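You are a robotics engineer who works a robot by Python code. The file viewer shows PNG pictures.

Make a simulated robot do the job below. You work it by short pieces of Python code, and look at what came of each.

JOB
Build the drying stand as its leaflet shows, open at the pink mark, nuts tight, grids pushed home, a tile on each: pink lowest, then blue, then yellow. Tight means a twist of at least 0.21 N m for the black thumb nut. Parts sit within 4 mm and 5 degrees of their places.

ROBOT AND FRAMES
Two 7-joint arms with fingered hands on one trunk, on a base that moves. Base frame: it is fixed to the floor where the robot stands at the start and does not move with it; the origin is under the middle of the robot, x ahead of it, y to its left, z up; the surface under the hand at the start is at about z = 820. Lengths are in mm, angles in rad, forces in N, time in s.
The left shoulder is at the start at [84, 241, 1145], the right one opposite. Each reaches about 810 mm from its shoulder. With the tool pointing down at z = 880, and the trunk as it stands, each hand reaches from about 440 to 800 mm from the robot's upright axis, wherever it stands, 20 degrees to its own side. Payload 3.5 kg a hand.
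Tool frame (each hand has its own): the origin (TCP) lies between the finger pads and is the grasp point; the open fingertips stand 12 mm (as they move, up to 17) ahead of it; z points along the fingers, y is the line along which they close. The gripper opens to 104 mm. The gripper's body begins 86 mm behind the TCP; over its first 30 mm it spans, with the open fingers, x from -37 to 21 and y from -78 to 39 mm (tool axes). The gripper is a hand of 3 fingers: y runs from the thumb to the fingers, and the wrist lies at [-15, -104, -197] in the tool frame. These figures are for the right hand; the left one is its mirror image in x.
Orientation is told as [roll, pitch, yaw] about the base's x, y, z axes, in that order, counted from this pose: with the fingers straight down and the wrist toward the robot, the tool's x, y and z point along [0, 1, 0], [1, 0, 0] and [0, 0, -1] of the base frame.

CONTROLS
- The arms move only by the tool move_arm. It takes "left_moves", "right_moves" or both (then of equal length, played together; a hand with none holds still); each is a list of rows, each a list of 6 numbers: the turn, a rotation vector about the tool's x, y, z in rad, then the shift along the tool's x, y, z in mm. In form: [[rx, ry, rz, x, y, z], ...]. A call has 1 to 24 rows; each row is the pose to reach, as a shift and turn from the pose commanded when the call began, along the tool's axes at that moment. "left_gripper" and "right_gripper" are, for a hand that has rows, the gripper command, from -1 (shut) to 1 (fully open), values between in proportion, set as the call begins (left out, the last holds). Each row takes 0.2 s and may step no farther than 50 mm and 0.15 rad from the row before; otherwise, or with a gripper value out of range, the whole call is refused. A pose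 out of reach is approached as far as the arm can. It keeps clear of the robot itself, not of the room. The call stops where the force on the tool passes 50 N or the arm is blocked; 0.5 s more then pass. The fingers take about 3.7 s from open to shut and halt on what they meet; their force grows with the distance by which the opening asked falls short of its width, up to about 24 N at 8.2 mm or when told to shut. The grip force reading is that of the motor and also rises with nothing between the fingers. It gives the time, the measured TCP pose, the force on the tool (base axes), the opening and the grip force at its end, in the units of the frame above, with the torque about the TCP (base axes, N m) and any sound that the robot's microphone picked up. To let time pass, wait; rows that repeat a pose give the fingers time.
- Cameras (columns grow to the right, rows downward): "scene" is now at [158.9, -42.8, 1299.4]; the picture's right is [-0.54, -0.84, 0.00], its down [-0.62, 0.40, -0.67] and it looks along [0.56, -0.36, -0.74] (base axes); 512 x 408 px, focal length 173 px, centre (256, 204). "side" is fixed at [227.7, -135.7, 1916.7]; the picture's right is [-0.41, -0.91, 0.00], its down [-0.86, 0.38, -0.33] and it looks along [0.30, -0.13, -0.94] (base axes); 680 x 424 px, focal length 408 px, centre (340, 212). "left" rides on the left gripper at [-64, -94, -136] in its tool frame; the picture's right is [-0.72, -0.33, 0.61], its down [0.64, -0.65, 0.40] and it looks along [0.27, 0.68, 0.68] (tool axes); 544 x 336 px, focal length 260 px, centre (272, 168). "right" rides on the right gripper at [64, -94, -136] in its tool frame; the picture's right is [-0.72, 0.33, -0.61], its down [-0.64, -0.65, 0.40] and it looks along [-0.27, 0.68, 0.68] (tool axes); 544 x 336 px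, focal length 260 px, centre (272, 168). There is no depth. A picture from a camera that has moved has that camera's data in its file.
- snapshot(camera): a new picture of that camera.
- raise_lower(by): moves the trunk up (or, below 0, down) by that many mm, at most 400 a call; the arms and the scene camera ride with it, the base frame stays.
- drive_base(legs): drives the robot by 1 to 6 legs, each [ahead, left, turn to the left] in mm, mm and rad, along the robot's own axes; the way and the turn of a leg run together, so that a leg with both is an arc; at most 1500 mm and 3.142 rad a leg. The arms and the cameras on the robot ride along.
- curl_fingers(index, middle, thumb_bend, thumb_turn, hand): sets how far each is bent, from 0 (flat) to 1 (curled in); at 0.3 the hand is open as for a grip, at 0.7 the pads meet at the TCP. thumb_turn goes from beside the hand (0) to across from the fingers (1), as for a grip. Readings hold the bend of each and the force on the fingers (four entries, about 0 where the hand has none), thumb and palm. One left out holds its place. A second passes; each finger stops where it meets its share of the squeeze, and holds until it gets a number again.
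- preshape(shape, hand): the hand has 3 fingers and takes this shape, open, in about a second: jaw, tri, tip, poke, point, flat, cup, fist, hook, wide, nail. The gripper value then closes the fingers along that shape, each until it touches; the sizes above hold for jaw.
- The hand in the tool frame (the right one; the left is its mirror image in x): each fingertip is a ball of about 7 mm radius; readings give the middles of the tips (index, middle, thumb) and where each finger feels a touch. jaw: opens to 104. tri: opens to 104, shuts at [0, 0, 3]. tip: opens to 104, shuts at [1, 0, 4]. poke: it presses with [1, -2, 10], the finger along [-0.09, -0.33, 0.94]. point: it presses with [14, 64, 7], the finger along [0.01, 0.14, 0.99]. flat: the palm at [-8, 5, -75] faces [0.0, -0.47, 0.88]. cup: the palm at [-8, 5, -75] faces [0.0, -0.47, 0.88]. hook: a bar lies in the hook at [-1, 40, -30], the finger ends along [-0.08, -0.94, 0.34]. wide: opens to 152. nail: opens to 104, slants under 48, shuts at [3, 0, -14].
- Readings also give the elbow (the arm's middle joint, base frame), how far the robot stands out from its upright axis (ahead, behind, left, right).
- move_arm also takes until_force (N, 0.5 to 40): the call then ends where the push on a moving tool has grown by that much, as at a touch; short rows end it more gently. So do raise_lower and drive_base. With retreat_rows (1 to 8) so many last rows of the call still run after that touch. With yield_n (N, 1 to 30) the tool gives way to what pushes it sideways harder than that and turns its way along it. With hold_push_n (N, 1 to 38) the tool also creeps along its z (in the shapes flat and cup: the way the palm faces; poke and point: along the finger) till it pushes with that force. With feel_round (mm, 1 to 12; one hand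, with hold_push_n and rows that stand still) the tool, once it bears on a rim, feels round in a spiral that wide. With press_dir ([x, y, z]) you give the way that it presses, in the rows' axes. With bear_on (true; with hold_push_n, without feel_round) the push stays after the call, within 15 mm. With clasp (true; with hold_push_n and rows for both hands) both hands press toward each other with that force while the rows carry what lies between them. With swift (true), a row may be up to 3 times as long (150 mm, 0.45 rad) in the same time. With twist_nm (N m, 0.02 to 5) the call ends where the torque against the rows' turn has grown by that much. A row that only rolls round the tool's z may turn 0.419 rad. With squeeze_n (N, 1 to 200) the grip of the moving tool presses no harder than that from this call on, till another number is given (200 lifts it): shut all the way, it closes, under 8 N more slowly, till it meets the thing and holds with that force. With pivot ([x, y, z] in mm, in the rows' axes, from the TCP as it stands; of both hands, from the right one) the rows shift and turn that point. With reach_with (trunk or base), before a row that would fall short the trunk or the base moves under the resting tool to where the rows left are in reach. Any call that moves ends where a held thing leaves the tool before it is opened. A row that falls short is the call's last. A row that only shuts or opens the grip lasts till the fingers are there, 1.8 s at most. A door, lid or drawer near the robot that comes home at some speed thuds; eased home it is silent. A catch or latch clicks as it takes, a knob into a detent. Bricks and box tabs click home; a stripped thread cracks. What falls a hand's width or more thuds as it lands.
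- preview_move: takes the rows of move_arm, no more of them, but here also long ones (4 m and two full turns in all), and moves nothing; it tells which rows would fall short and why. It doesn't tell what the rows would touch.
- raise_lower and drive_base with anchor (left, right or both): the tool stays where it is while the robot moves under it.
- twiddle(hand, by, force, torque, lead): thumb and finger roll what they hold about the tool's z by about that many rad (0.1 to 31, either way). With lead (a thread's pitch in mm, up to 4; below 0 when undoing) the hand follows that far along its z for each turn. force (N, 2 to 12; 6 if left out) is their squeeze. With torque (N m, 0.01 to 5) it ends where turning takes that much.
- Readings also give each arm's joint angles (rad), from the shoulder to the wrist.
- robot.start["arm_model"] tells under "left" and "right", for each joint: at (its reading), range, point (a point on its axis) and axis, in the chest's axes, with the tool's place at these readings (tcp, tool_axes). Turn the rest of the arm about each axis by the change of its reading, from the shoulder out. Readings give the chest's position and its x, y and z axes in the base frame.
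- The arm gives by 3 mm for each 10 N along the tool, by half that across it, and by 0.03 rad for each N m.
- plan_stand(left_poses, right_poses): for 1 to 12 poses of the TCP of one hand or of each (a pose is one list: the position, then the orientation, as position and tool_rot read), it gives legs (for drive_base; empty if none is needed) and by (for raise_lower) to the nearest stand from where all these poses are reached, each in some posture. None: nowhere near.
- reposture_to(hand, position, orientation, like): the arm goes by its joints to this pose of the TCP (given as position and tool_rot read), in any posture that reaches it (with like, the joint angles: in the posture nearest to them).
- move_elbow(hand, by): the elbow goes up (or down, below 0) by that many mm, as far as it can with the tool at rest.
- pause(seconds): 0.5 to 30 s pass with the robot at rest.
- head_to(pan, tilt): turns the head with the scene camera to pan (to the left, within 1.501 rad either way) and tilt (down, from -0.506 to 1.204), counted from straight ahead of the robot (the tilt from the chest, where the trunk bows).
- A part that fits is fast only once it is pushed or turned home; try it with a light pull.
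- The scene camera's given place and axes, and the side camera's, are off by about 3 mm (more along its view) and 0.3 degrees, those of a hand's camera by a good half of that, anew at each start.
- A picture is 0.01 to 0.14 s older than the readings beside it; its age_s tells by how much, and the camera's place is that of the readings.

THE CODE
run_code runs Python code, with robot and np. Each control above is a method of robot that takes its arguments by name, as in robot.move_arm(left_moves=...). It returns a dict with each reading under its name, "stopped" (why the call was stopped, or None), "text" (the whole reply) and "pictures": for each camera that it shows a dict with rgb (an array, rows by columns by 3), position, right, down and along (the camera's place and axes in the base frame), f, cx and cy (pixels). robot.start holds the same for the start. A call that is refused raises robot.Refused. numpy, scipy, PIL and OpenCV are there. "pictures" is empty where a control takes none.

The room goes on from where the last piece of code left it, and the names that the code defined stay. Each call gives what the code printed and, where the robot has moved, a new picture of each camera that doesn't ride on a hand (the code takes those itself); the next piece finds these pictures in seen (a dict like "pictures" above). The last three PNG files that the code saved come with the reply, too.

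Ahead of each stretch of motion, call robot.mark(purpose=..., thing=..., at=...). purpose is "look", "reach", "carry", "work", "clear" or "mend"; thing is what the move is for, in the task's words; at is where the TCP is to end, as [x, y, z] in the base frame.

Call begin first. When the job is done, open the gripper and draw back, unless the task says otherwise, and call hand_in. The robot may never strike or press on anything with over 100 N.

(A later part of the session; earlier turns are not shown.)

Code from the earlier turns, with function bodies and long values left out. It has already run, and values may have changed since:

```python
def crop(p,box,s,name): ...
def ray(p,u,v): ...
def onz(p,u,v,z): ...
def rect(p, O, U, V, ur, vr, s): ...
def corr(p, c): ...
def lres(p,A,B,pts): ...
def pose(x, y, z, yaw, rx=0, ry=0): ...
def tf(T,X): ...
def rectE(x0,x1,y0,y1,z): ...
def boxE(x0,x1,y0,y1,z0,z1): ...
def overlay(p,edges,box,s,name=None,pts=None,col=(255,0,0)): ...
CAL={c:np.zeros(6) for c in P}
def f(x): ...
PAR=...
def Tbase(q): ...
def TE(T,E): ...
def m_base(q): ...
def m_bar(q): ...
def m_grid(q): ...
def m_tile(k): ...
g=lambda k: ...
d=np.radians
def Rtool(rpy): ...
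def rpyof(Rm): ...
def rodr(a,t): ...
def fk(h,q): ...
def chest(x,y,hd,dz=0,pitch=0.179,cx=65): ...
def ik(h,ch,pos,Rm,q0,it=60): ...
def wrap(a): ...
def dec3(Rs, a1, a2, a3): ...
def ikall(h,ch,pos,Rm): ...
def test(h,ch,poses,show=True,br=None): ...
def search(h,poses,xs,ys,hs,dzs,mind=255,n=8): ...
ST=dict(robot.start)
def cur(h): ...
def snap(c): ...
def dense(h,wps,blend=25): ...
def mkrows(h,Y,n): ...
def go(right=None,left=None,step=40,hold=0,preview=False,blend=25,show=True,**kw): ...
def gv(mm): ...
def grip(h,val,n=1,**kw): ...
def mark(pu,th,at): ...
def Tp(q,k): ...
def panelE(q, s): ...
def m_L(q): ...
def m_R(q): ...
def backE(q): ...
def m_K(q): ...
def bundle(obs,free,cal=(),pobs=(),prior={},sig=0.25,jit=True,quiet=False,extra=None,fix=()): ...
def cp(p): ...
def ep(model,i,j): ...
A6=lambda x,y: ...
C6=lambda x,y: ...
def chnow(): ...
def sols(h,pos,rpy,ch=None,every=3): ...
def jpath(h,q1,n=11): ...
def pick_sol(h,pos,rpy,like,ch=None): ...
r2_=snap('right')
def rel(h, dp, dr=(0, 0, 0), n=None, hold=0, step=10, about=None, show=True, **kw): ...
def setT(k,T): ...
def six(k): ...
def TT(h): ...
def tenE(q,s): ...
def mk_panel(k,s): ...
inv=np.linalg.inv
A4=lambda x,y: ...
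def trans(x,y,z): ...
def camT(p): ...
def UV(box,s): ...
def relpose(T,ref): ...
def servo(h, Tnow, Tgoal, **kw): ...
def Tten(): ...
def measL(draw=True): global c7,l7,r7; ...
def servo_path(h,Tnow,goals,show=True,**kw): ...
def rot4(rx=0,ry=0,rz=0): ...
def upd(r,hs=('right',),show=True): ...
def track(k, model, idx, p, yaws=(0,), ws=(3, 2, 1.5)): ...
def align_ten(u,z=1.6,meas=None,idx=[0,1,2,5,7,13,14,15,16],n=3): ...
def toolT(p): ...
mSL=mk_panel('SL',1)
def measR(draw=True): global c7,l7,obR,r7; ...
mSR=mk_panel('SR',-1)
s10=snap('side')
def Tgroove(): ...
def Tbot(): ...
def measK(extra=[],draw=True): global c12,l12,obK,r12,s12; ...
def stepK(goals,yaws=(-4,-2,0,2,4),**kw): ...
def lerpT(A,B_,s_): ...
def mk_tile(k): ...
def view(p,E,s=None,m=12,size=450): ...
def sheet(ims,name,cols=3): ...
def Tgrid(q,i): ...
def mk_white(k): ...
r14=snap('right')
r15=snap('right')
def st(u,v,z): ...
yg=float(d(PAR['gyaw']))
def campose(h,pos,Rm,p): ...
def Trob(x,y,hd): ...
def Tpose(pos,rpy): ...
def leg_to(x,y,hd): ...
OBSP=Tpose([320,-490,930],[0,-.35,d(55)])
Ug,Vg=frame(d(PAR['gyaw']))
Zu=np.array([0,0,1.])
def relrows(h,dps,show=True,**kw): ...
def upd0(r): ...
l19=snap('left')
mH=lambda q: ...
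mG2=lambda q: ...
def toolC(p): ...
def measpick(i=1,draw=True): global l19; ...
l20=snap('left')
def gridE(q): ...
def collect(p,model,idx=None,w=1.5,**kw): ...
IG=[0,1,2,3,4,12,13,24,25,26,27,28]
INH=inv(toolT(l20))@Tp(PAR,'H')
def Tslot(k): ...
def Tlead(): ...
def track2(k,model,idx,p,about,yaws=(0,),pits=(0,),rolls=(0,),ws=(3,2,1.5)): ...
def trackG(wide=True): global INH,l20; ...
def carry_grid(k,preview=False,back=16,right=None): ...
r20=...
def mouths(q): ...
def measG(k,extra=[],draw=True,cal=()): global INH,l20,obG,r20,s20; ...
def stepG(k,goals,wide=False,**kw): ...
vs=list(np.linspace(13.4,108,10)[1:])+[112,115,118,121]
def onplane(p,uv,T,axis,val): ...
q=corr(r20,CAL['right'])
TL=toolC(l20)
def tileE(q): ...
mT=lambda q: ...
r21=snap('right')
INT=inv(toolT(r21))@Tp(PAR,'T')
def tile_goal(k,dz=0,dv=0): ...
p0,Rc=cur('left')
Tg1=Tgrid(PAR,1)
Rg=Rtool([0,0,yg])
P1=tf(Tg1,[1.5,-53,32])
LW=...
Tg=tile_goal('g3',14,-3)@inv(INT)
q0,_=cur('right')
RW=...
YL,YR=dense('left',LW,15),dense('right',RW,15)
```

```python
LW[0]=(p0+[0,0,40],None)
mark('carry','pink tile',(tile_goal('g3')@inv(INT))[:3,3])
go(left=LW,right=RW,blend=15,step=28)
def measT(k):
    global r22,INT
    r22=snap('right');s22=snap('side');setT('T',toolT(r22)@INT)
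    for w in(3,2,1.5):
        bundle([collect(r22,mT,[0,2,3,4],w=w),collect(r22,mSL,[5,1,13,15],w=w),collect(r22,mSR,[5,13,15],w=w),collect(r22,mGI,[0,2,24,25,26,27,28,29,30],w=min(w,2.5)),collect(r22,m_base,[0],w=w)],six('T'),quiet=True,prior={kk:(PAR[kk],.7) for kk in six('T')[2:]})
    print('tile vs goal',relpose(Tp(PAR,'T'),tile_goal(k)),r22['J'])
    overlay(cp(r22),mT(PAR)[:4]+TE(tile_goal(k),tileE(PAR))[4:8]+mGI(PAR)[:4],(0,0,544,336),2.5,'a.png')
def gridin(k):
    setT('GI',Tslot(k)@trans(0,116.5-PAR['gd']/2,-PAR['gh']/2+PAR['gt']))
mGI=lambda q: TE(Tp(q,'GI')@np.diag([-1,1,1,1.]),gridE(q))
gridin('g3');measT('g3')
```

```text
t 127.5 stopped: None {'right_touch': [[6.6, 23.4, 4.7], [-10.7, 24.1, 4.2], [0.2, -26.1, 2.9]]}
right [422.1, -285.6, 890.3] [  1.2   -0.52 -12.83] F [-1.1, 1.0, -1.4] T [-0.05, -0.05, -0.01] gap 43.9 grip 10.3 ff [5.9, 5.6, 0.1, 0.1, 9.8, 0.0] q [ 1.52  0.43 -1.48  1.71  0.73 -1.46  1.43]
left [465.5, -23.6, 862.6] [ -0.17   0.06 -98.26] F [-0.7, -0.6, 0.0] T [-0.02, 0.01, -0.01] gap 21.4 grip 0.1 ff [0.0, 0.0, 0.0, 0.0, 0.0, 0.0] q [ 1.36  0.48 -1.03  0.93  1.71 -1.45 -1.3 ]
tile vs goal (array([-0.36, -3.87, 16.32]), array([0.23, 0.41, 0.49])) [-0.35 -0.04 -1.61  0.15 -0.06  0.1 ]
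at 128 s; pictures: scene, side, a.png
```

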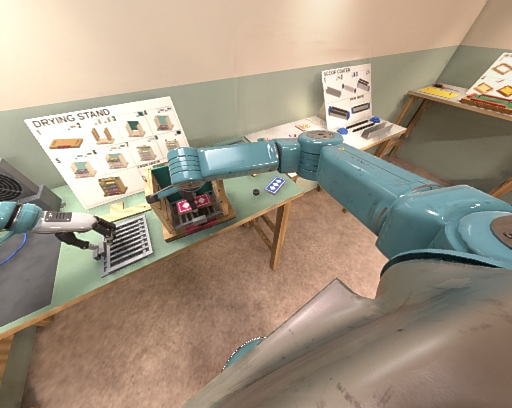

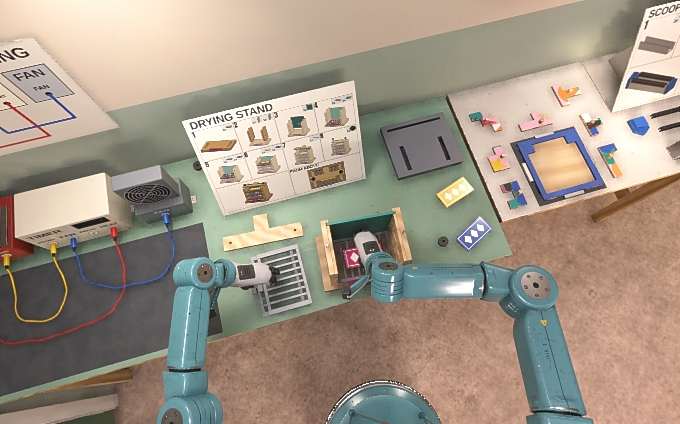

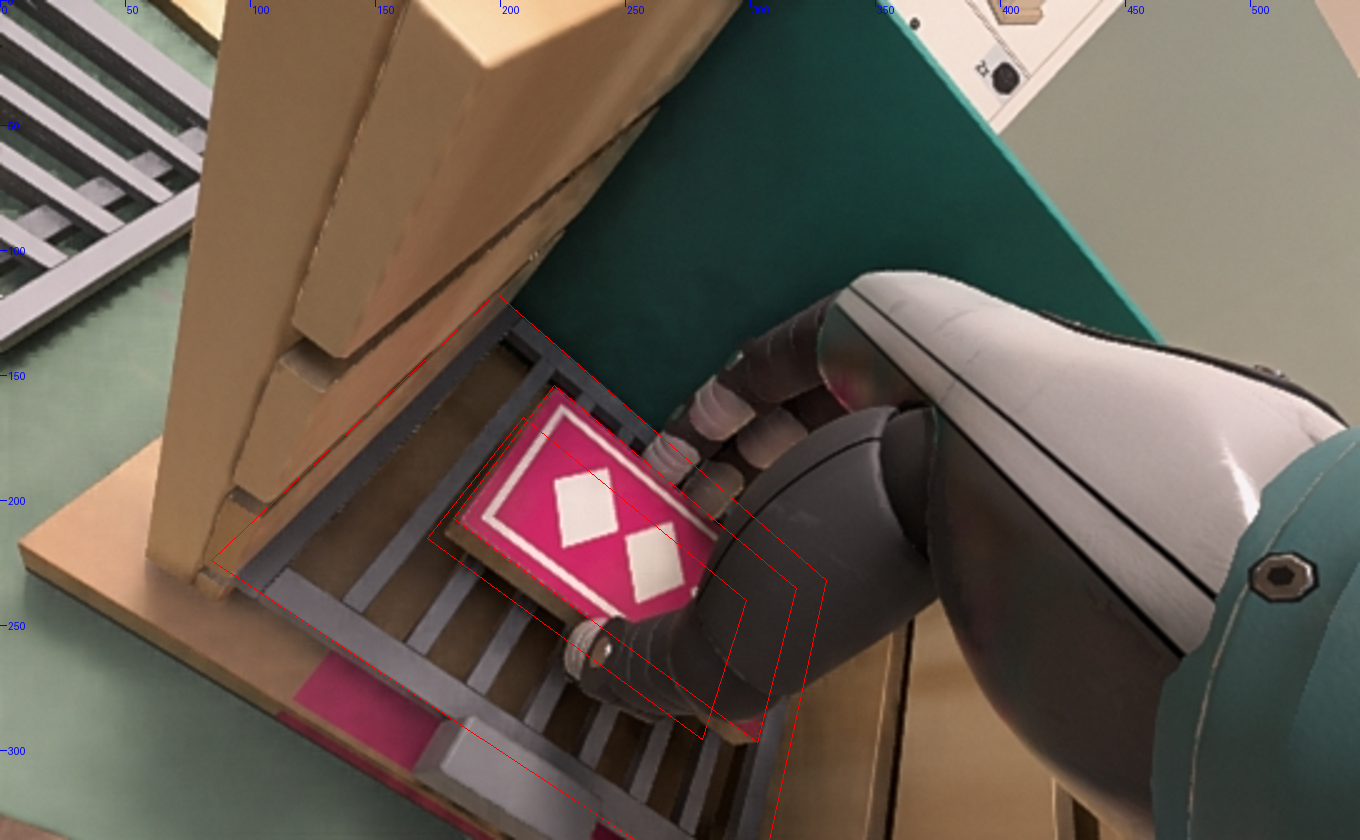

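```python
G_=tile_goal('g3')
servo_path('right',Tp(PAR,'T'),[G_@trans(0,v,z)@rot4(rx=a_) for v,z,a_ in((-3.3,13,3),(-1.5,9,4.5),(-.7,6,4.5),(-.7,3.5,4.5),(-.7,1.5,4.5),(-.7,0,4.5),(-.7,-1.5,4.5))],until_force=2.5)
measT('g3')
```

```text
t 129.3 stopped: stopped in row 6 (right hand): the force on the tool changed by as much as was asked; the commanded pose now lies on the row's line, as far along as the tool got {'right_touch': [[5.7, 23.7, 4.7], [-11.1, 23.2, 3.5], [0.5, -27.1, 3.5]]}
right [423.6, -287.0, 876.9] [  0.8   -4.24 -13.35] F [-0.4, 0.0, 0.7] T [0.02, 0.03, -0.01] gap 43.6 grip 9.5 ff [5.9, 3.9, 0.0, 0.1, 10.3, 0.0] q [ 1.49  0.43 -1.52  1.73  0.62 -1.45  1.48]
tile vs goal (array([ 0.43, -1.3 ,  2.12]), array([ 3.8 ,  0.92, -0.27])) [ 0.24 -0.84 -0.79  0.09  0.01  0.14]
at 129 s; pictures: scene, side, a.png
```

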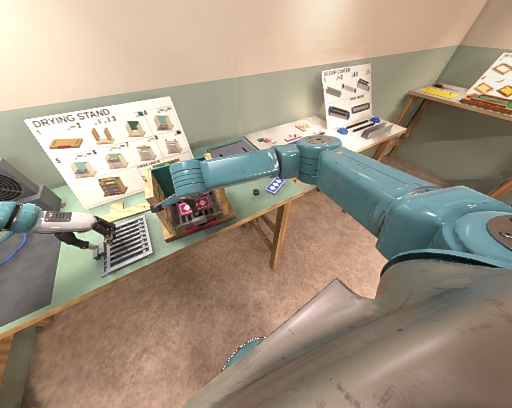

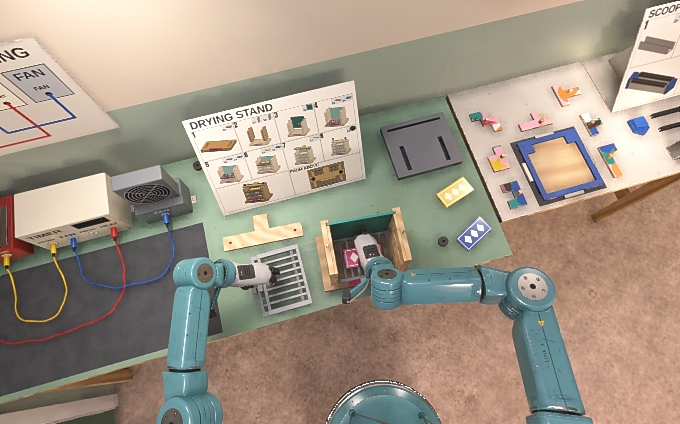

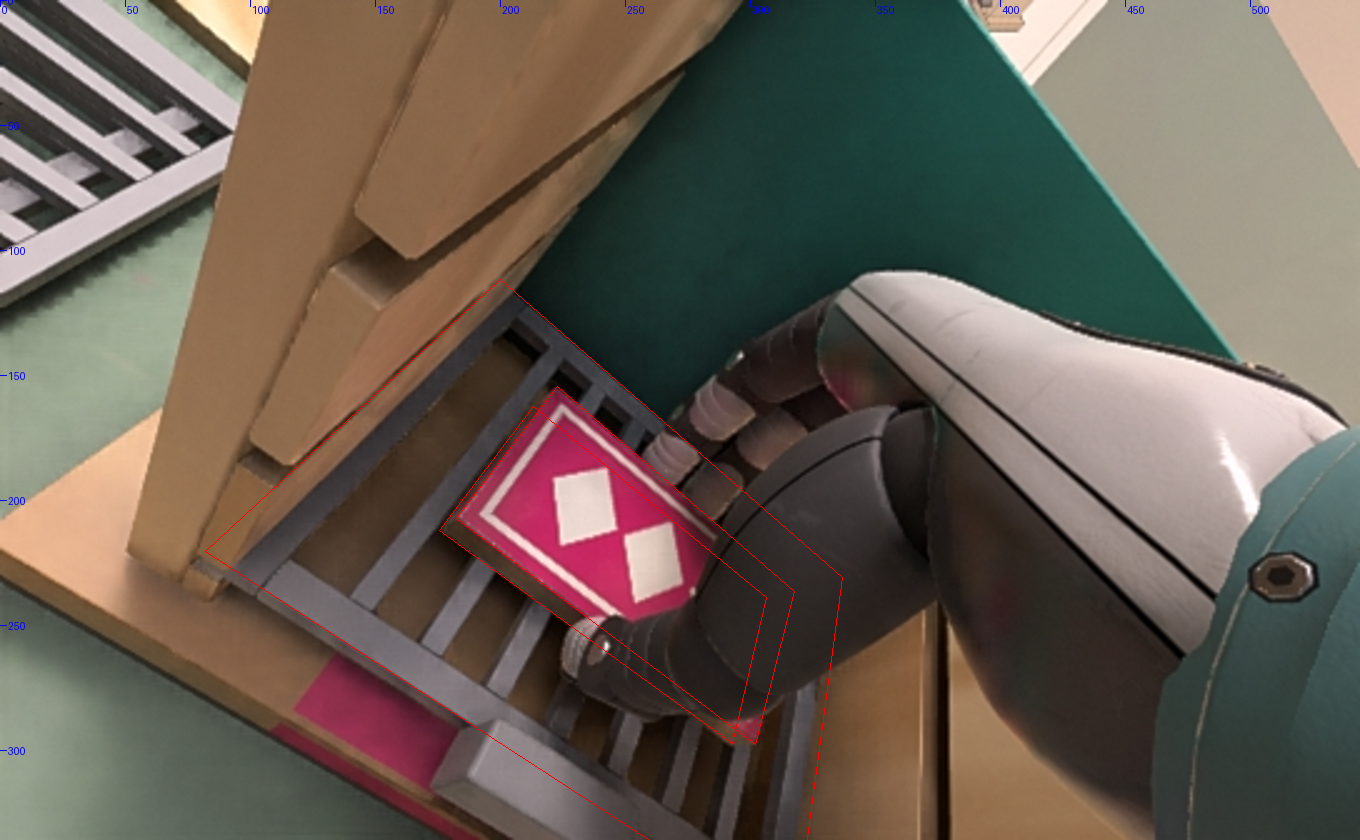

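```python
mark('clear','pink tile',np.array(ST['right_position'])+[0,0,170])
upd(robot.move_arm(right_moves=[[0,0,0,0,0,-0.5]],right_gripper=gv(55)))
measT('g3')
r_=collect(r22,mGI,[0,4,12,15,24,25,26,27,28],w=2)
bundle([r_,collect(r22,mSL,[4,5,13,15],w=2),collect(r22,m_base,[0,3],w=2),collect(r22,mSR,[13,15],w=2)],['GIx','GIy','GIyaw'],quiet=True);print('grid',relpose(Tp(PAR,'GI'),Tbase(PAR)))
```

```text
t 130.9 stopped: None {'right_touch': [None, [-11.7, 62.4, -35.2], [-1.7, -41.2, 11.0]]}
right [421.0, -286.4, 876.5] [  0.63  -4.58 -13.29] F [-4.7, 0.6, 0.6] T [0.03, 0.01, -0.04] gap 54.9 grip 0.1 ff [0.0, 6.4, 0.0, 0.1, 3.2, 0.0] q [ 1.49  0.43 -1.52  1.74  0.61 -1.46  1.49]
tile vs goal (array([ 1.12, -0.5 , -0.46]), array([ 0.81,  0.07, -0.99])) [ 1.46 -1.36 -1.45  0.05  0.13  0.14]
grid (array([ 0.1 , -5.95, 21.  ]), array([0.  , 0.  , 0.14]))
at 131 s; pictures: scene, side, a.png
```

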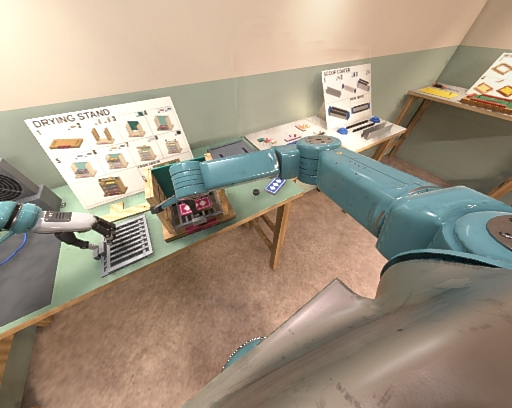

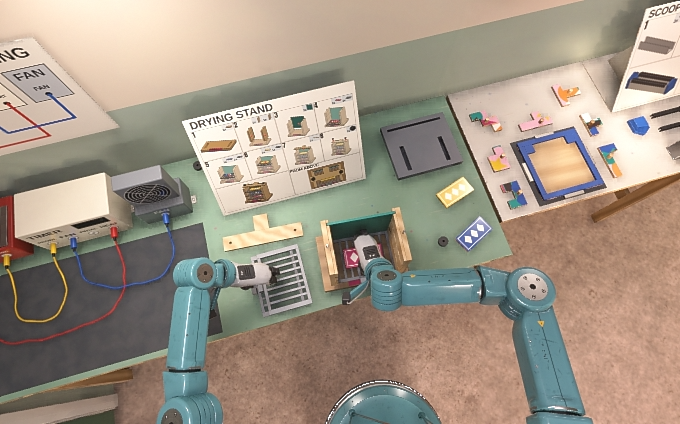

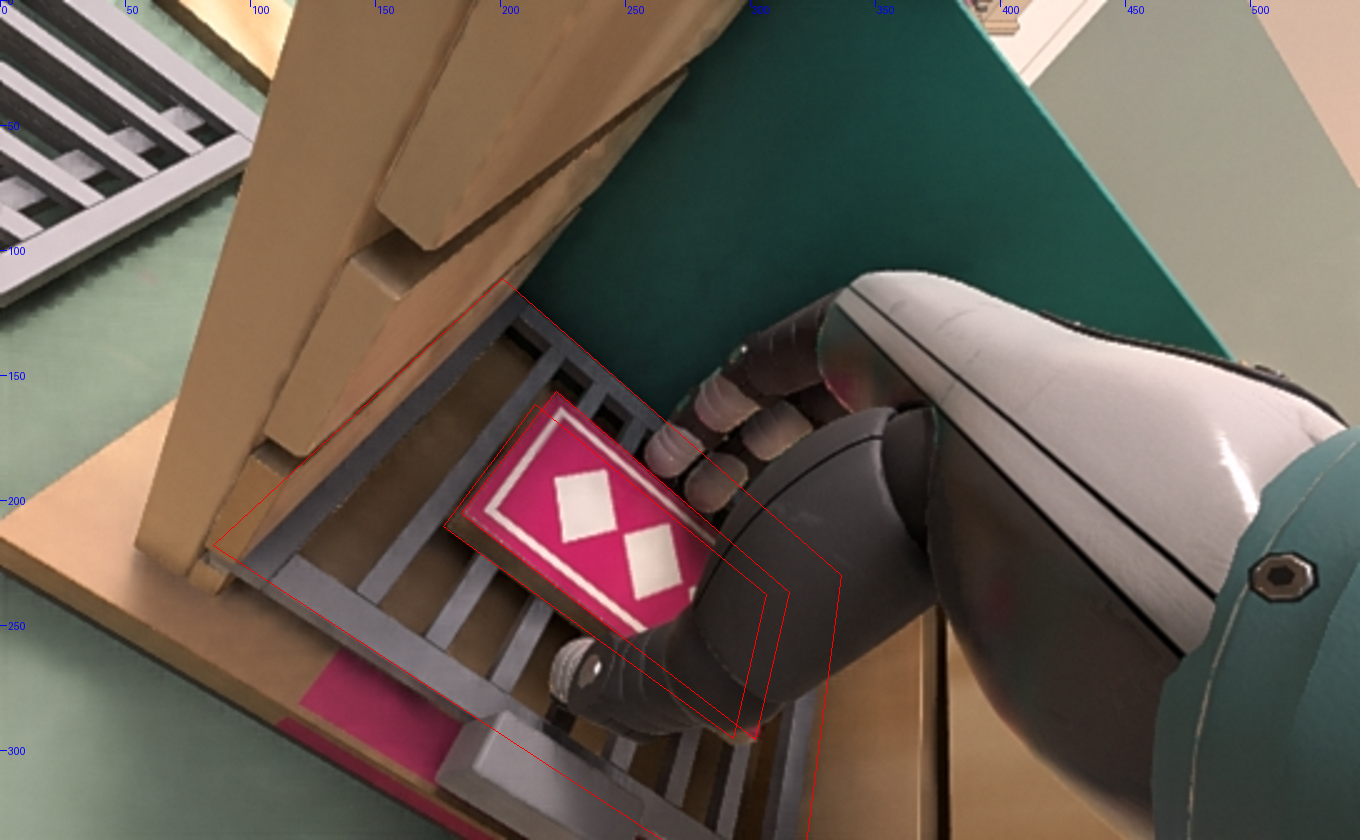

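```python
def leave_tile():
    T0=TT('right');pv=tf(T0,[0,-41,11]);F=pose(*pv,PAR['byaw'])
    return servo_path('right',F,[F@trans(0,v,z)@rot4(rx=a_) for v,z,a_ in((-3.3,1.5,0),(-3.6,3.5,3),(-4,10,5),(-7,22,5),(-12,40,4))])
leave_tile()
Tu=pose(PAR['ux'],PAR['uy'],PAR['tiz'],PAR['uyaw']);print(tf(Tu,[0,0,0]),onz(cp(s10),442+228/450*65,201+228/450*65,830))
Gu=tf(Tu,[-3,0,1.3]);Ru=Rtool([0,0,d(PAR['uyaw'])])
p0,Rc=cur('right')
RW=[(st(-3,-28,1045),None),(st(130,-50,1060),[0,0,0]),(Gu+[0,0,130],Ru),(Gu+[0,0,24],Ru)]
go(right=RW,preview=True,blend=18)
r23=snap('right');crop(r23,(0,0,544,336),2,'a.png')
```

```text
t 132.4 stopped: None {}
right [411.9, -283.4, 917.9] [  0.74  -8.94 -13.35] F [0.1, 0.6, -0.3] T [0.0, 0.02, -0.02] gap 55.8 grip 0.0 ff [0.0, 0.1, 0.0, 0.1, 0.0, 0.0] q [ 1.54  0.45 -1.48  1.87  0.59 -1.57  1.52]
[ 363.69 -606.76  830.  ] [ 360.07 -605.14  830.  ]
17 every row is in reach
right fingertips at the last pose, as now bent (base frame): [[394.0, -589.0, 852.0], [399.0, -606.0, 852.0], [328.0, -616.0, 853.0]]
at 132 s; pictures: scene, side, a.png
```

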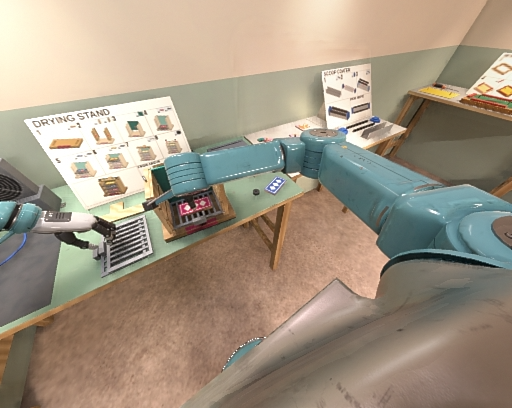

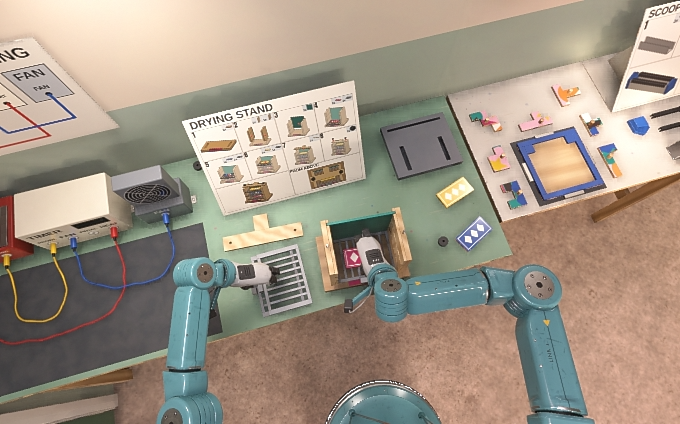

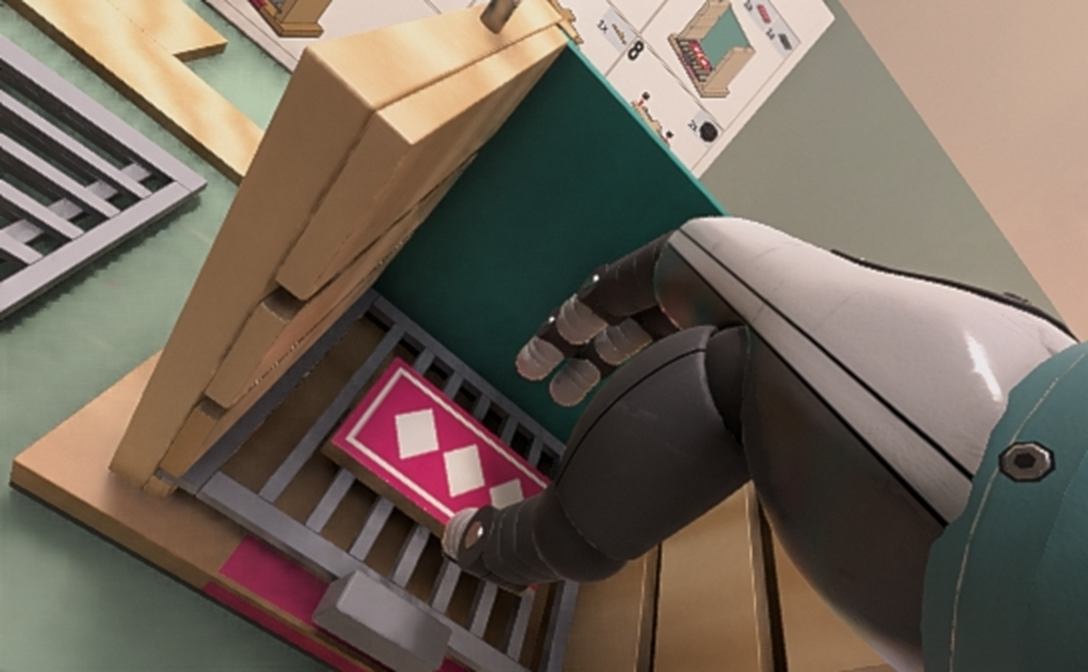

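```python
def check_level(k,p):
    setT('T',tile_goal(k));gridin(k)
    for w in(3,2,1.5):
        bundle([collect(p,mT,[0,2,3],w=w),collect(p,mGI,[0,12,13,15,24,25,26,27,28],w=w),collect(p,mSL,[0,2,4,5],w=w+1),collect(p,m_base,[0,3],w=w),collect(p,mSR,[13,15],w=w)],['GIx','GIy','GIyaw','Tx','Ty','Tyaw'],quiet=True)
    print('grid',relpose(Tp(PAR,'GI'),Tbase(PAR)),'tile',relpose(Tp(PAR,'T'),Tbase(PAR)),p['J'])
check_level('g3',r23)
# blue tile from the side picture, as a shift of the pink one measured the same way
def diamonds(p,k):
    T=pose(PAR[k+'x'],PAR[k+'y'],PAR['tiz'],PAR[k+'yaw']);im=rect(cp(p),T[:3,3],T[:3,0],T[:3,1],(-40,40),(-15,15),2).astype(float).min(2)
    w=np.clip(im-(im.max()+im.min())/2,0,None);ys,xs=np.mgrid[:w.shape[0],:w.shape[1]];x=xs/2-40;y=15-ys/2
    cx,cy=(w*x).sum()/w.sum(),(w*y).sum()/w.sum();an=0.5*np.arctan2(2*(w*(x-cx)*(y-cy)).sum(),(w*((x-cx)**2-(y-cy)**2)).sum())
    return tf(T,[cx,cy,0]),PAR[k+'yaw']+np.degrees(an)
print(diamonds(s10,'p'),PAR['px'],PAR['py'],PAR['pyaw'])
for it in range(3): X,an=diamonds(s10,'u');PAR.update(ux=X[0],uy=X[1],uyaw=an)
print(X,an)
Tu=pose(PAR['ux'],PAR['uy'],PAR['tiz'],PAR['uyaw']);Gu=tf(Tu,[-2.5,0.5,1.3]);Ru=Rtool([0,0,d(PAR['uyaw']+0.7)])@rodr([1,0,0],d(-0.8))
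RW=[(st(-3,-28,1045),None),(st(130,-50,1060),[0,0,0]),(Gu+[0,0,130],Ru),(Gu+[0,0,24],Ru)]
mark('reach','blue tile',Gu)
go(right=RW,blend=18,step=36,right_gripper=gv(63))
def meas_tile_on_table(k):
    global r14
    r14=snap('right');setT('T',pose(PAR[k+'x'],PAR[k+'y'],PAR['tiz'],PAR[k+'yaw']))
    for w in(4,2.5,1.5): bundle([collect(r14,mT,[0,2,3,4],w=w)],['Tx','Ty','Tyaw'],jit=False,quiet=True)
    M=inv(toolT(r14))@Tp(PAR,'T');print('tile in tool',M[:3,3],PAR['Tyaw']-PAR[k+'yaw'])
    overlay(cp(r14),mT(PAR),(100,120,360,336),4,'a.png');return M
M=meas_tile_on_table('u')
```

```text
grid (array([ 0.14, -6.14, 21.  ]), array([0.  , 0.  , 0.11])) tile (array([ 1.02, -7.75, 30.58]), array([ 0.  ,  0.  , -1.21])) [-1.05  0.08 -1.5   0.09  0.23 -0.08]
(array([ 573.99, -454.5 ,  830.  ]), np.float64(102.21122460858507)) 573.9416637027699 -454.30662090425625 102.54176847137201
[ 363.2  -608.02  830.  ] 18.806208061286785
t 136.5 stopped: None {}
right [363.0, -606.5, 855.2] [ 0.4  -0.63 19.54] F [-1.0, 0.1, -0.2] T [0.01, 0.03, 0.0] gap 61.6 grip 0.1 ff [0.0, 0.0, 0.0, 0.0, 0.0, 0.0] q [ 1.24  1.25 -1.23  1.57  1.54 -0.78 -0.2 ]
tile in tool [-1.33 -0.11 26.64] -1.5586477025168577
at 137 s; pictures: scene, side, a.png
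```

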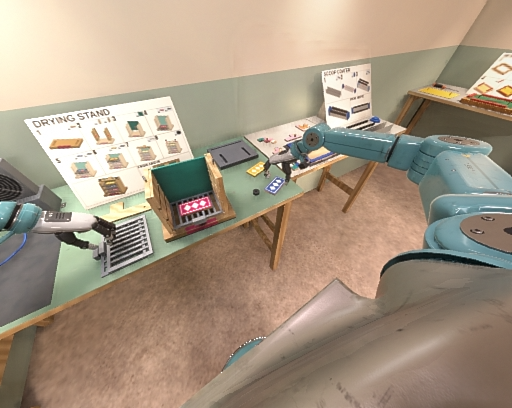

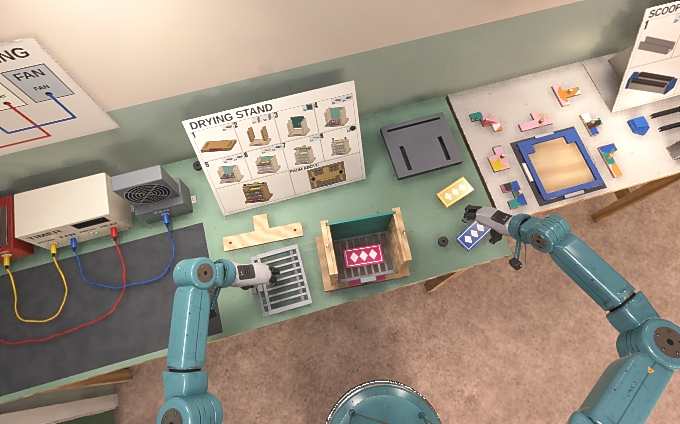

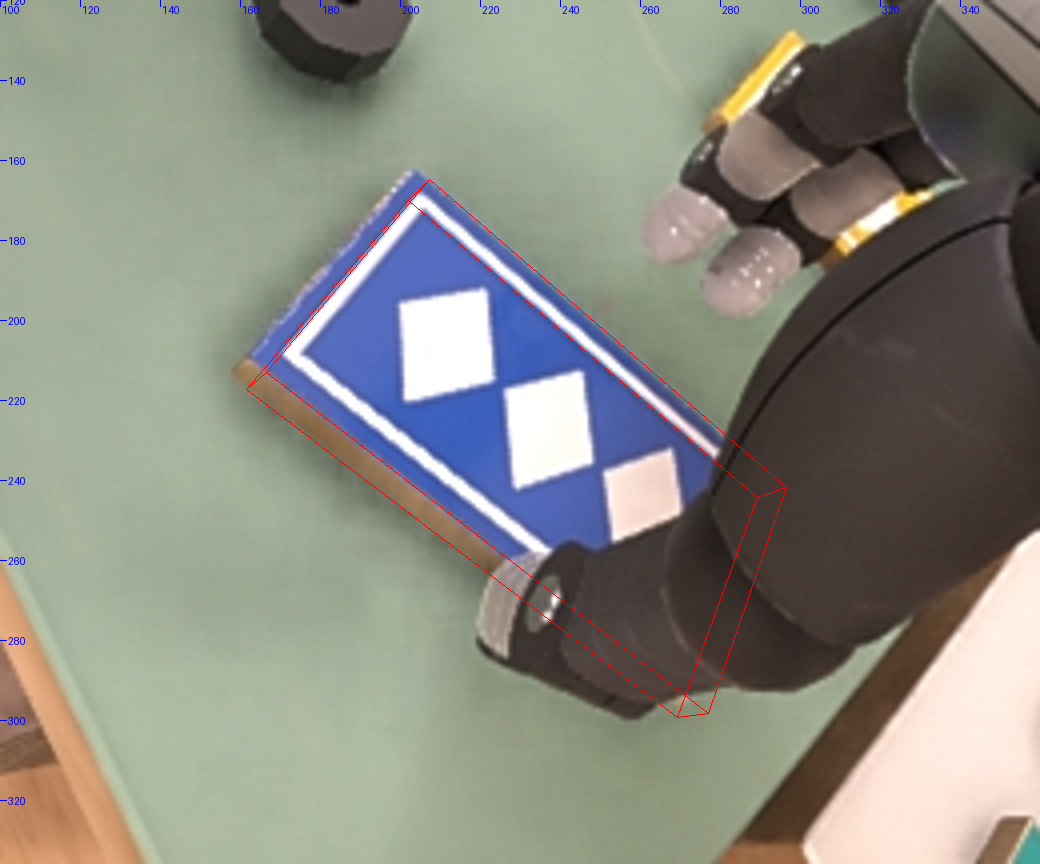

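```python
PAR.update(dp=25,dx=11,dy=14)
def tileE(q):
    E=boxE(-q['til']/2,q['til']/2,-q['tiw']/2,q['tiw']/2,0,-q['tit'])
    for c in(-q['dp'],0,q['dp']):
        P_=[(c-q['dx'],0,0),(c,-q['dy'],0),(c+q['dx'],0,0),(c,q['dy'],0)];E+=[(P_[i],P_[(i+1)%4]) for i in range(4)]
    return E
a=UV((100,120),4)
po=[(r14,ep(mT,3,0),a(414,169)),(r14,ep(mT,0,0),a(249,360)),(r14,ep(mT,12,0),a(399,303)),(r14,ep(mT,13,0),a(405,403)),(r14,ep(mT,14,0),a(496,381)),(r14,ep(mT,15,0),a(487,289)),(r14,ep(mT,16,0),a(503,389)),(r14,ep(mT,17,0),a(513,490)),(r14,ep(mT,18,0),a(594,463)),(r14,ep(mT,19,0),a(583,370))]
bundle([],['Tx','Ty','Tyaw','dp','dx','dy'],pobs=po,jit=False)
IT=[0,2,4]+list(range(12,24))
bundle([collect(r14,mT,IT)],['Tx','Ty','Tyaw','dp','dx','dy','tiw','til'],pobs=po,jit=False)
def meas_tile_on_table(k):
    global r14
    r14=snap('right');setT('T',pose(PAR[k+'x'],PAR[k+'y'],PAR['tiz'],PAR[k+'yaw']))
    for w in(5,2.5,1.5): bundle([collect(r14,mT,IT[3:] if w>3 else IT,w=w)],['Tx','Ty','Tyaw'],jit=False,quiet=True)
    M=inv(toolT(r14))@Tp(PAR,'T');print('tile in tool',M[:3,3],PAR['Tyaw']-PAR[k+'yaw'])
    overlay(cp(r14),mT(PAR),(100,120,360,336),4,'a.png');return M
def take_tile(name,obsz):
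    global INT
    M=inv(toolT(r14))@Tp(PAR,'T');p0,Rc=cur('right');lat=Rc@[M[0,3]+3,M[1,3]+0.5,0];lat[2]=0;dyaw=d(PAR['Tyaw']+0.7)-rpyof(toolT(r14)[:3,:3])[2];print(lat,np.degrees(dyaw))
    rows=[[0,0,float(-dyaw*min(1,z/10))]+[float(x) for x in Rc.T@(lat*min(1,z/10)-z*Zu)] for z in(5,10,15,19,22,25,28)]
    r=upd(robot.move_arm(right_moves=rows,until_force=2))
    if not r['stopped'] or r['right_position'][2]>835: return False
    upd(robot.move_arm(right_moves=[[0,0,0,0,0,-0.4]]*3,right_gripper=-1,squeeze_n=10))
    Tg=OBSP.copy();Tg[2,3]=obsz;mark('carry',name,Tg[:3,3]);p0,Rc=cur('right')
    if ST['right_grasp_force']<8 or ST['right_finger_gap']<40: return False
    go(right=[(p0+[0,0,45],None),(Tg[:3,3],Tg[:3,:3])],step=28)
    r21=snap('right');setT('T',toolT(r21)@INT)
    for w in(4,2.5,1.5): bundle([collect(r21,mT,IT[3:] if w>3 else IT,w=w)],six('T'),jit=False,quiet=True,prior={kk:(PAR[kk],1) for kk in six('T')})
    INT=inv(toolT(r21))@Tp(PAR,'T');print(INT)
    overlay(cp(r21),mT(PAR),(0,0,544,336),2.5,'b.png');return True
take_tile('blue tile',960)
```

```text
Tx=361.87±0.14  Ty=-605.98±0.13  Tyaw=17.40±0.24  dp=25.00±0.20  dx=11.41±0.16  dy=14.37±0.17 | med 0.33 max 1.1
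Tx=361.77±0.06  Ty=-605.89±0.08  Tyaw=17.23±0.13  dp=24.93±0.10  dx=11.34±0.10  dy=14.34±0.11  tiw=49.48±0.14  til=99.32±0.44 | med 0.23 max 1.4
[-1.42  5.28  0.  ] -1.5472360488147414
t 138.6 stopped: stopped in row 7 (right hand): the force on the tool changed by as much as was asked; the commanded pose now lies on the row's line, as far along as the tool got {'right_touch': [None, None, [4.5, -43.8, 11.4]]}
right [361.2, -600.2, 832.3] [ 0.4  -0.57 18.16] F [-0.3, 0.0, 0.2] T [0.0, -0.02, 0.01] gap 62.1 grip 0.0 ff [0.0, 0.1, 0.1, 0.1, 0.4, 0.0] q [ 1.19  1.23 -1.25  1.57  1.49 -0.72 -0.14]
t 140.3 stopped: None {'left_mean force': [0.03, 0.25, 0.01], 'right_mean force': [0.17, 0.04, 0.23], 'right_touch': [[6.1, 24.3, 3.8], [-11.3, 23.5, 4.0], [-0.5, -26.1, 3.9]]}
right [361.2, -600.2, 832.7] [ 0.4  -0.57 18.16] F [-0.2, -0.6, 0.1] T [0.0, 0.06, 0.0] gap 45.4 grip 9.9 ff [5.9, 3.7, 0.1, 0.0, 10.0, 0.0] q [ 1.19  1.23 -1.25  1.57  1.49 -0.72 -0.14]
t 143.1 stopped: None {'right_touch': [[6.6, 23.5, 3.9], [-10.3, 23.3, 4.1], [-0.1, -26.2, 3.2]]}
right [319.5, -489.7, 959.3] [ -0.4  -20.05  54.89] F [0.2, -0.2, -0.9] T [-0.01, 0.0, -0.02] gap 44.9 grip 10.1 ff [5.8, 3.8, 0.1, 0.1, 9.8, 0.0] q [ 1.15  1.35 -1.    1.81  2.18 -0.84 -0.93]
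[[-1.    0.   -0.02 -2.97]
 [ 0.    1.   -0.01 -1.04]
 [ 0.02 -0.01 -1.    2.86]
 [ 0.    0.    0.    1.  ]]
at 143 s; pictures: scene, side, b.png
```

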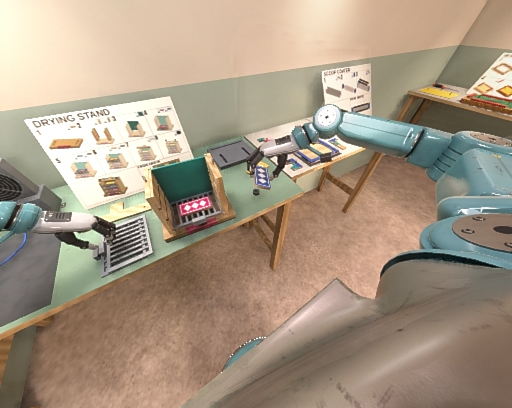

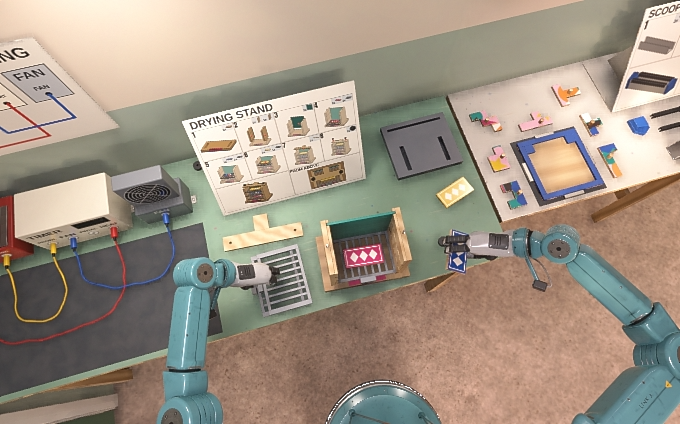

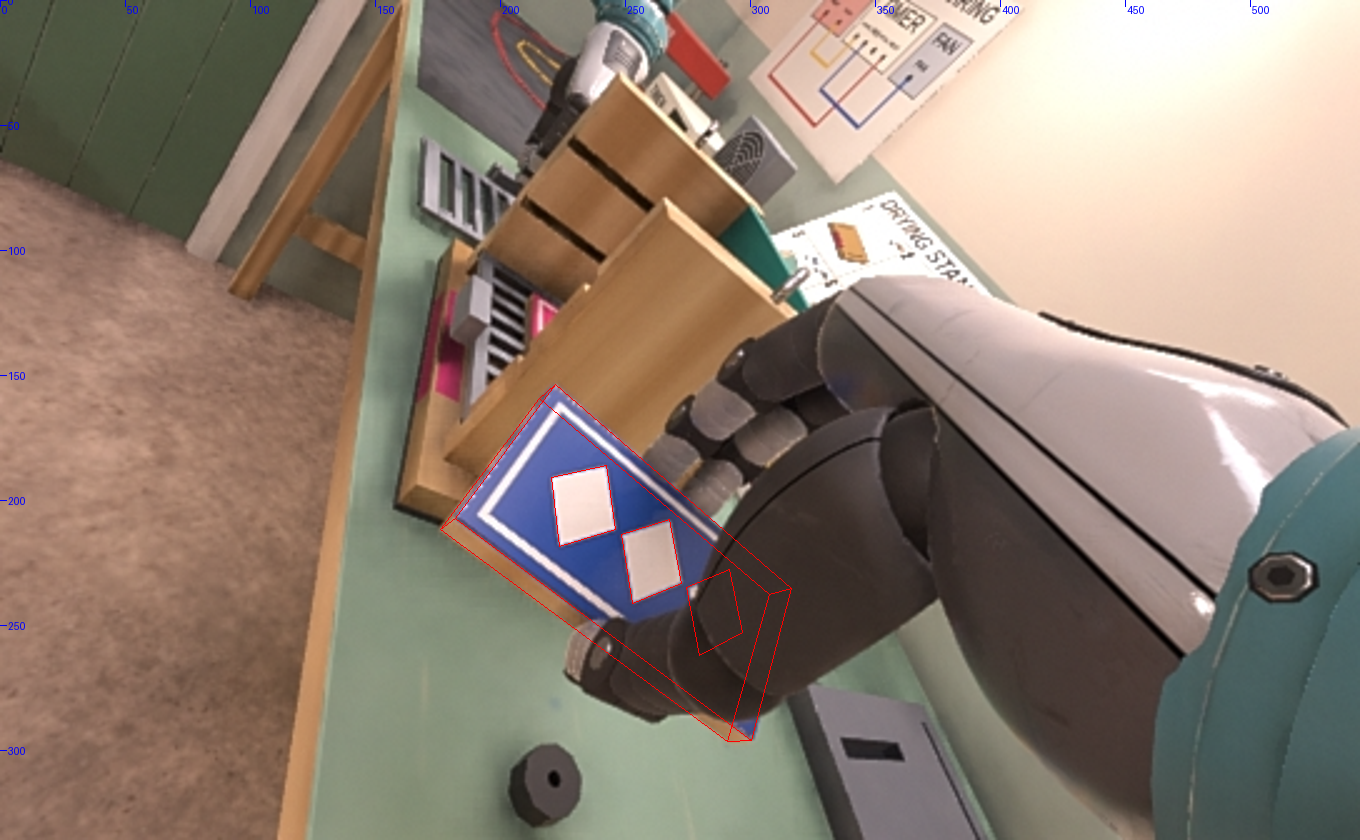

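```python
setT('H',Tgrid(PAR,1));measpick(2,False)
c_=tf(inv(Tp(PAR,'H')),toolC(l19)[:3,3])
mark('reach','middle grid',tf(Tgrid(PAR,1),[1.5,-35,13.5]))
r=relrows('left',[(1.5-c_[0])*Ug+(y-c_[1])*Vg+(z-c_[2])*Zu for y,z in((-59,27),(-59.5,22.4),(-53,22.2),(-46,22.2),(-39,22),(-35,19.5),(-34,16),(-34,13.6))],until_force=3)
setT('H',Tgrid(PAR,1)@trans(0,26,0));l19=snap('left');track('H',mH,IG,l19,yaws=(-3,0,3));setT('H',pose(PAR['Hx'],PAR['Hy'],Tgrid(PAR,1)[2,3],PAR['Hyaw']));measpick(2)
```

```text
grid (array([ 0.15, -0.  ,  0.  ]), array([ 0.  ,  0.  , -0.22])) TCP in held grid [  2.97 -54.73  31.37]
t 145.4 stopped: None {'right_touch': [[5.8, 24.1, 4.0], [-9.5, 24.3, 3.9], [0.2, -26.2, 2.1]]}
left [464.3, -43.2, 845.6] [ -0.17   0.06 -98.26] F [-0.1, -0.7, -0.3] T [-0.03, 0.03, 0.02] gap 21.2 grip 0.0 ff [0.0, 0.1, 0.0, 0.0, 0.0, 0.0] q [ 1.34  0.44 -1.03  0.9   1.68 -1.41 -1.3 ]
grid (array([-0.42, 25.71,  0.  ]), array([0.  , 0.  , 0.09])) TCP in held grid [  1.5  -60.15  13.84]
at 145 s; pictures: scene, side, a.png
```

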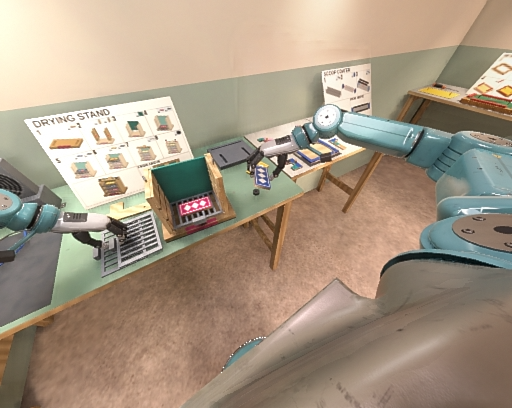

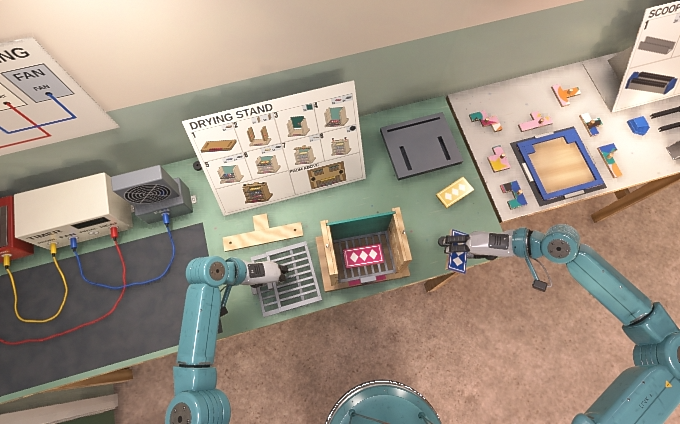

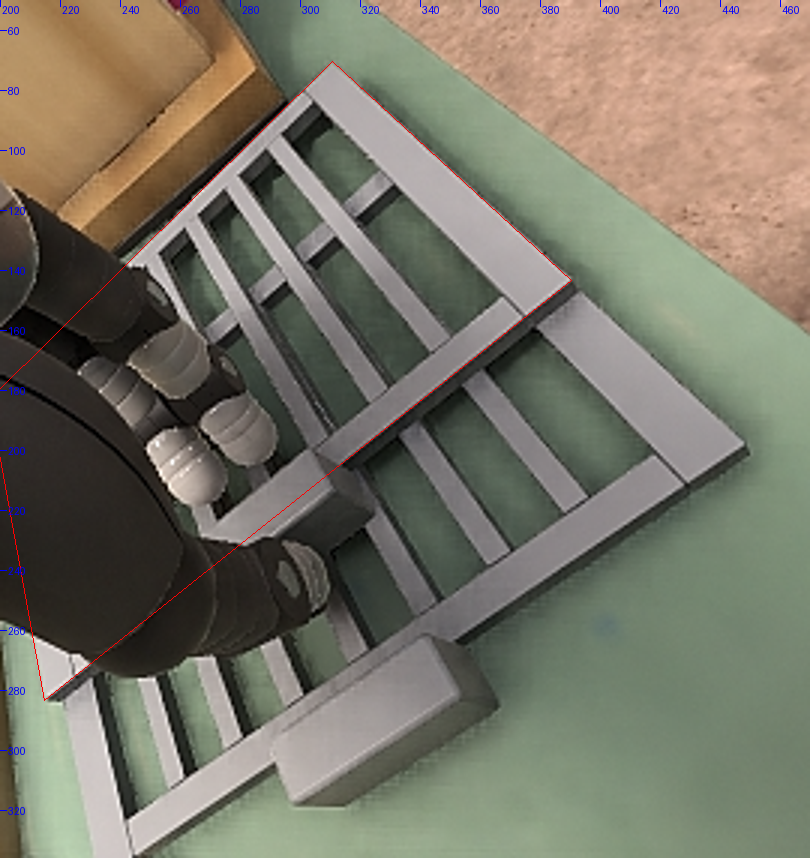

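```python
def take_grid(name,k,back=3.5):
    global INH
    relrows('left',[-back*Vg*f_ for f_ in(.5,1,1,1)],left_gripper=-1,squeeze_n=15)
    INH=inv(toolT(l19))@Tp(PAR,'H');INH[1,3]+=back
    mark('carry',name,st(0,-200,Tslot(k)[2,3]+16))
    relrows('left',[y*Vg+z*Zu for y,z in((0,5),(-1,15),(-3,28),(-5,40))])
    trackG()
take_grid('middle grid','g2')
ok=carry_grid('g2')
if ok: trackG();measG('g2')
```

```text
t 146.6 stopped: None {'left_mean force': [-0.32, -0.02, 0.55], 'left_touch': [[-5.3, 6.5, 4.4], [10.1, 7.2, 2.5], [0.2, -6.2, 3.4]], 'right_mean force': [0.02, -0.13, -0.42], 'right_touch': [[5.6, 24.2, 4.4], [-9.5, 23.8, 4.2], [-0.2, -26.1, 3.2]]}
left [464.8, -40.4, 845.6] [ -0.17   0.06 -98.2 ] F [0.4, -0.4, 0.0] T [-0.01, 0.04, 0.01] gap 9.3 grip 14.7 ff [9.1, 4.9, 0.0, 0.0, 13.9, 0.0] q [ 1.34  0.44 -1.03  0.9   1.68 -1.42 -1.31]
t 148.0 stopped: None {'left_touch': [[-5.6, 6.7, 2.8], [9.9, 6.5, 3.1], [0.7, -6.2, 2.2]], 'right_touch': [[6.6, 24.2, 3.8], [-9.3, 24.2, 4.2], [0.4, -26.4, 2.2]]}
left [464.7, -35.7, 886.1] [ -0.11   0.17 -98.2 ] F [-0.5, -0.2, -1.1] T [0.01, 0.0, 0.01] gap 9.4 grip 15.0 ff [9.3, 5.4, 0.1, 0.1, 14.7, 0.0] q [ 1.38  0.47 -1.    0.97  1.69 -1.48 -1.24]
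score 82 in hand [ 0.   59.72 17.44] [ 5.11 -0.88  0.3 ]
least clearance 15.234179270297743
every row is in reach
t 153.2 stopped: None {'left_touch': [[-6.2, 7.2, 2.2], [10.2, 6.1, 3.5], [-0.1, -6.2, 2.6]], 'right_touch': [[5.9, 24.2, 4.7], [-10.9, 23.3, 4.0], [0.5, -25.0, 3.2]]}
left [235.9, -242.8, 924.4] [  0.74  -5.21 -13.69] F [-0.3, 0.2, -1.2] T [0.01, 0.02, 0.02] gap 8.8 grip 15.2 ff [9.4, 4.7, 0.1, 0.1, 14.0, 0.1] q [ 1.43  0.06 -1.48  2.15  0.58 -1.97  1.65]
score 93 in hand [ 0.72 65.26 16.76] [ 3.34 -0.42 -0.5 ]
lead edge (array([ -2.44, -10.98,   4.63]), array([1.54, 0.13, 0.68])) corners [array([-85.44, -11.96,   4.8 ]), array([ 80.55, -10.  ,   4.45])] J [-0.03  0.18 -1.24  0.01  0.02  0.05] [ 0.41  0.35 -1.47 -0.01 -0.   -0.12]
at 153 s; pictures: scene, side, a.png
```

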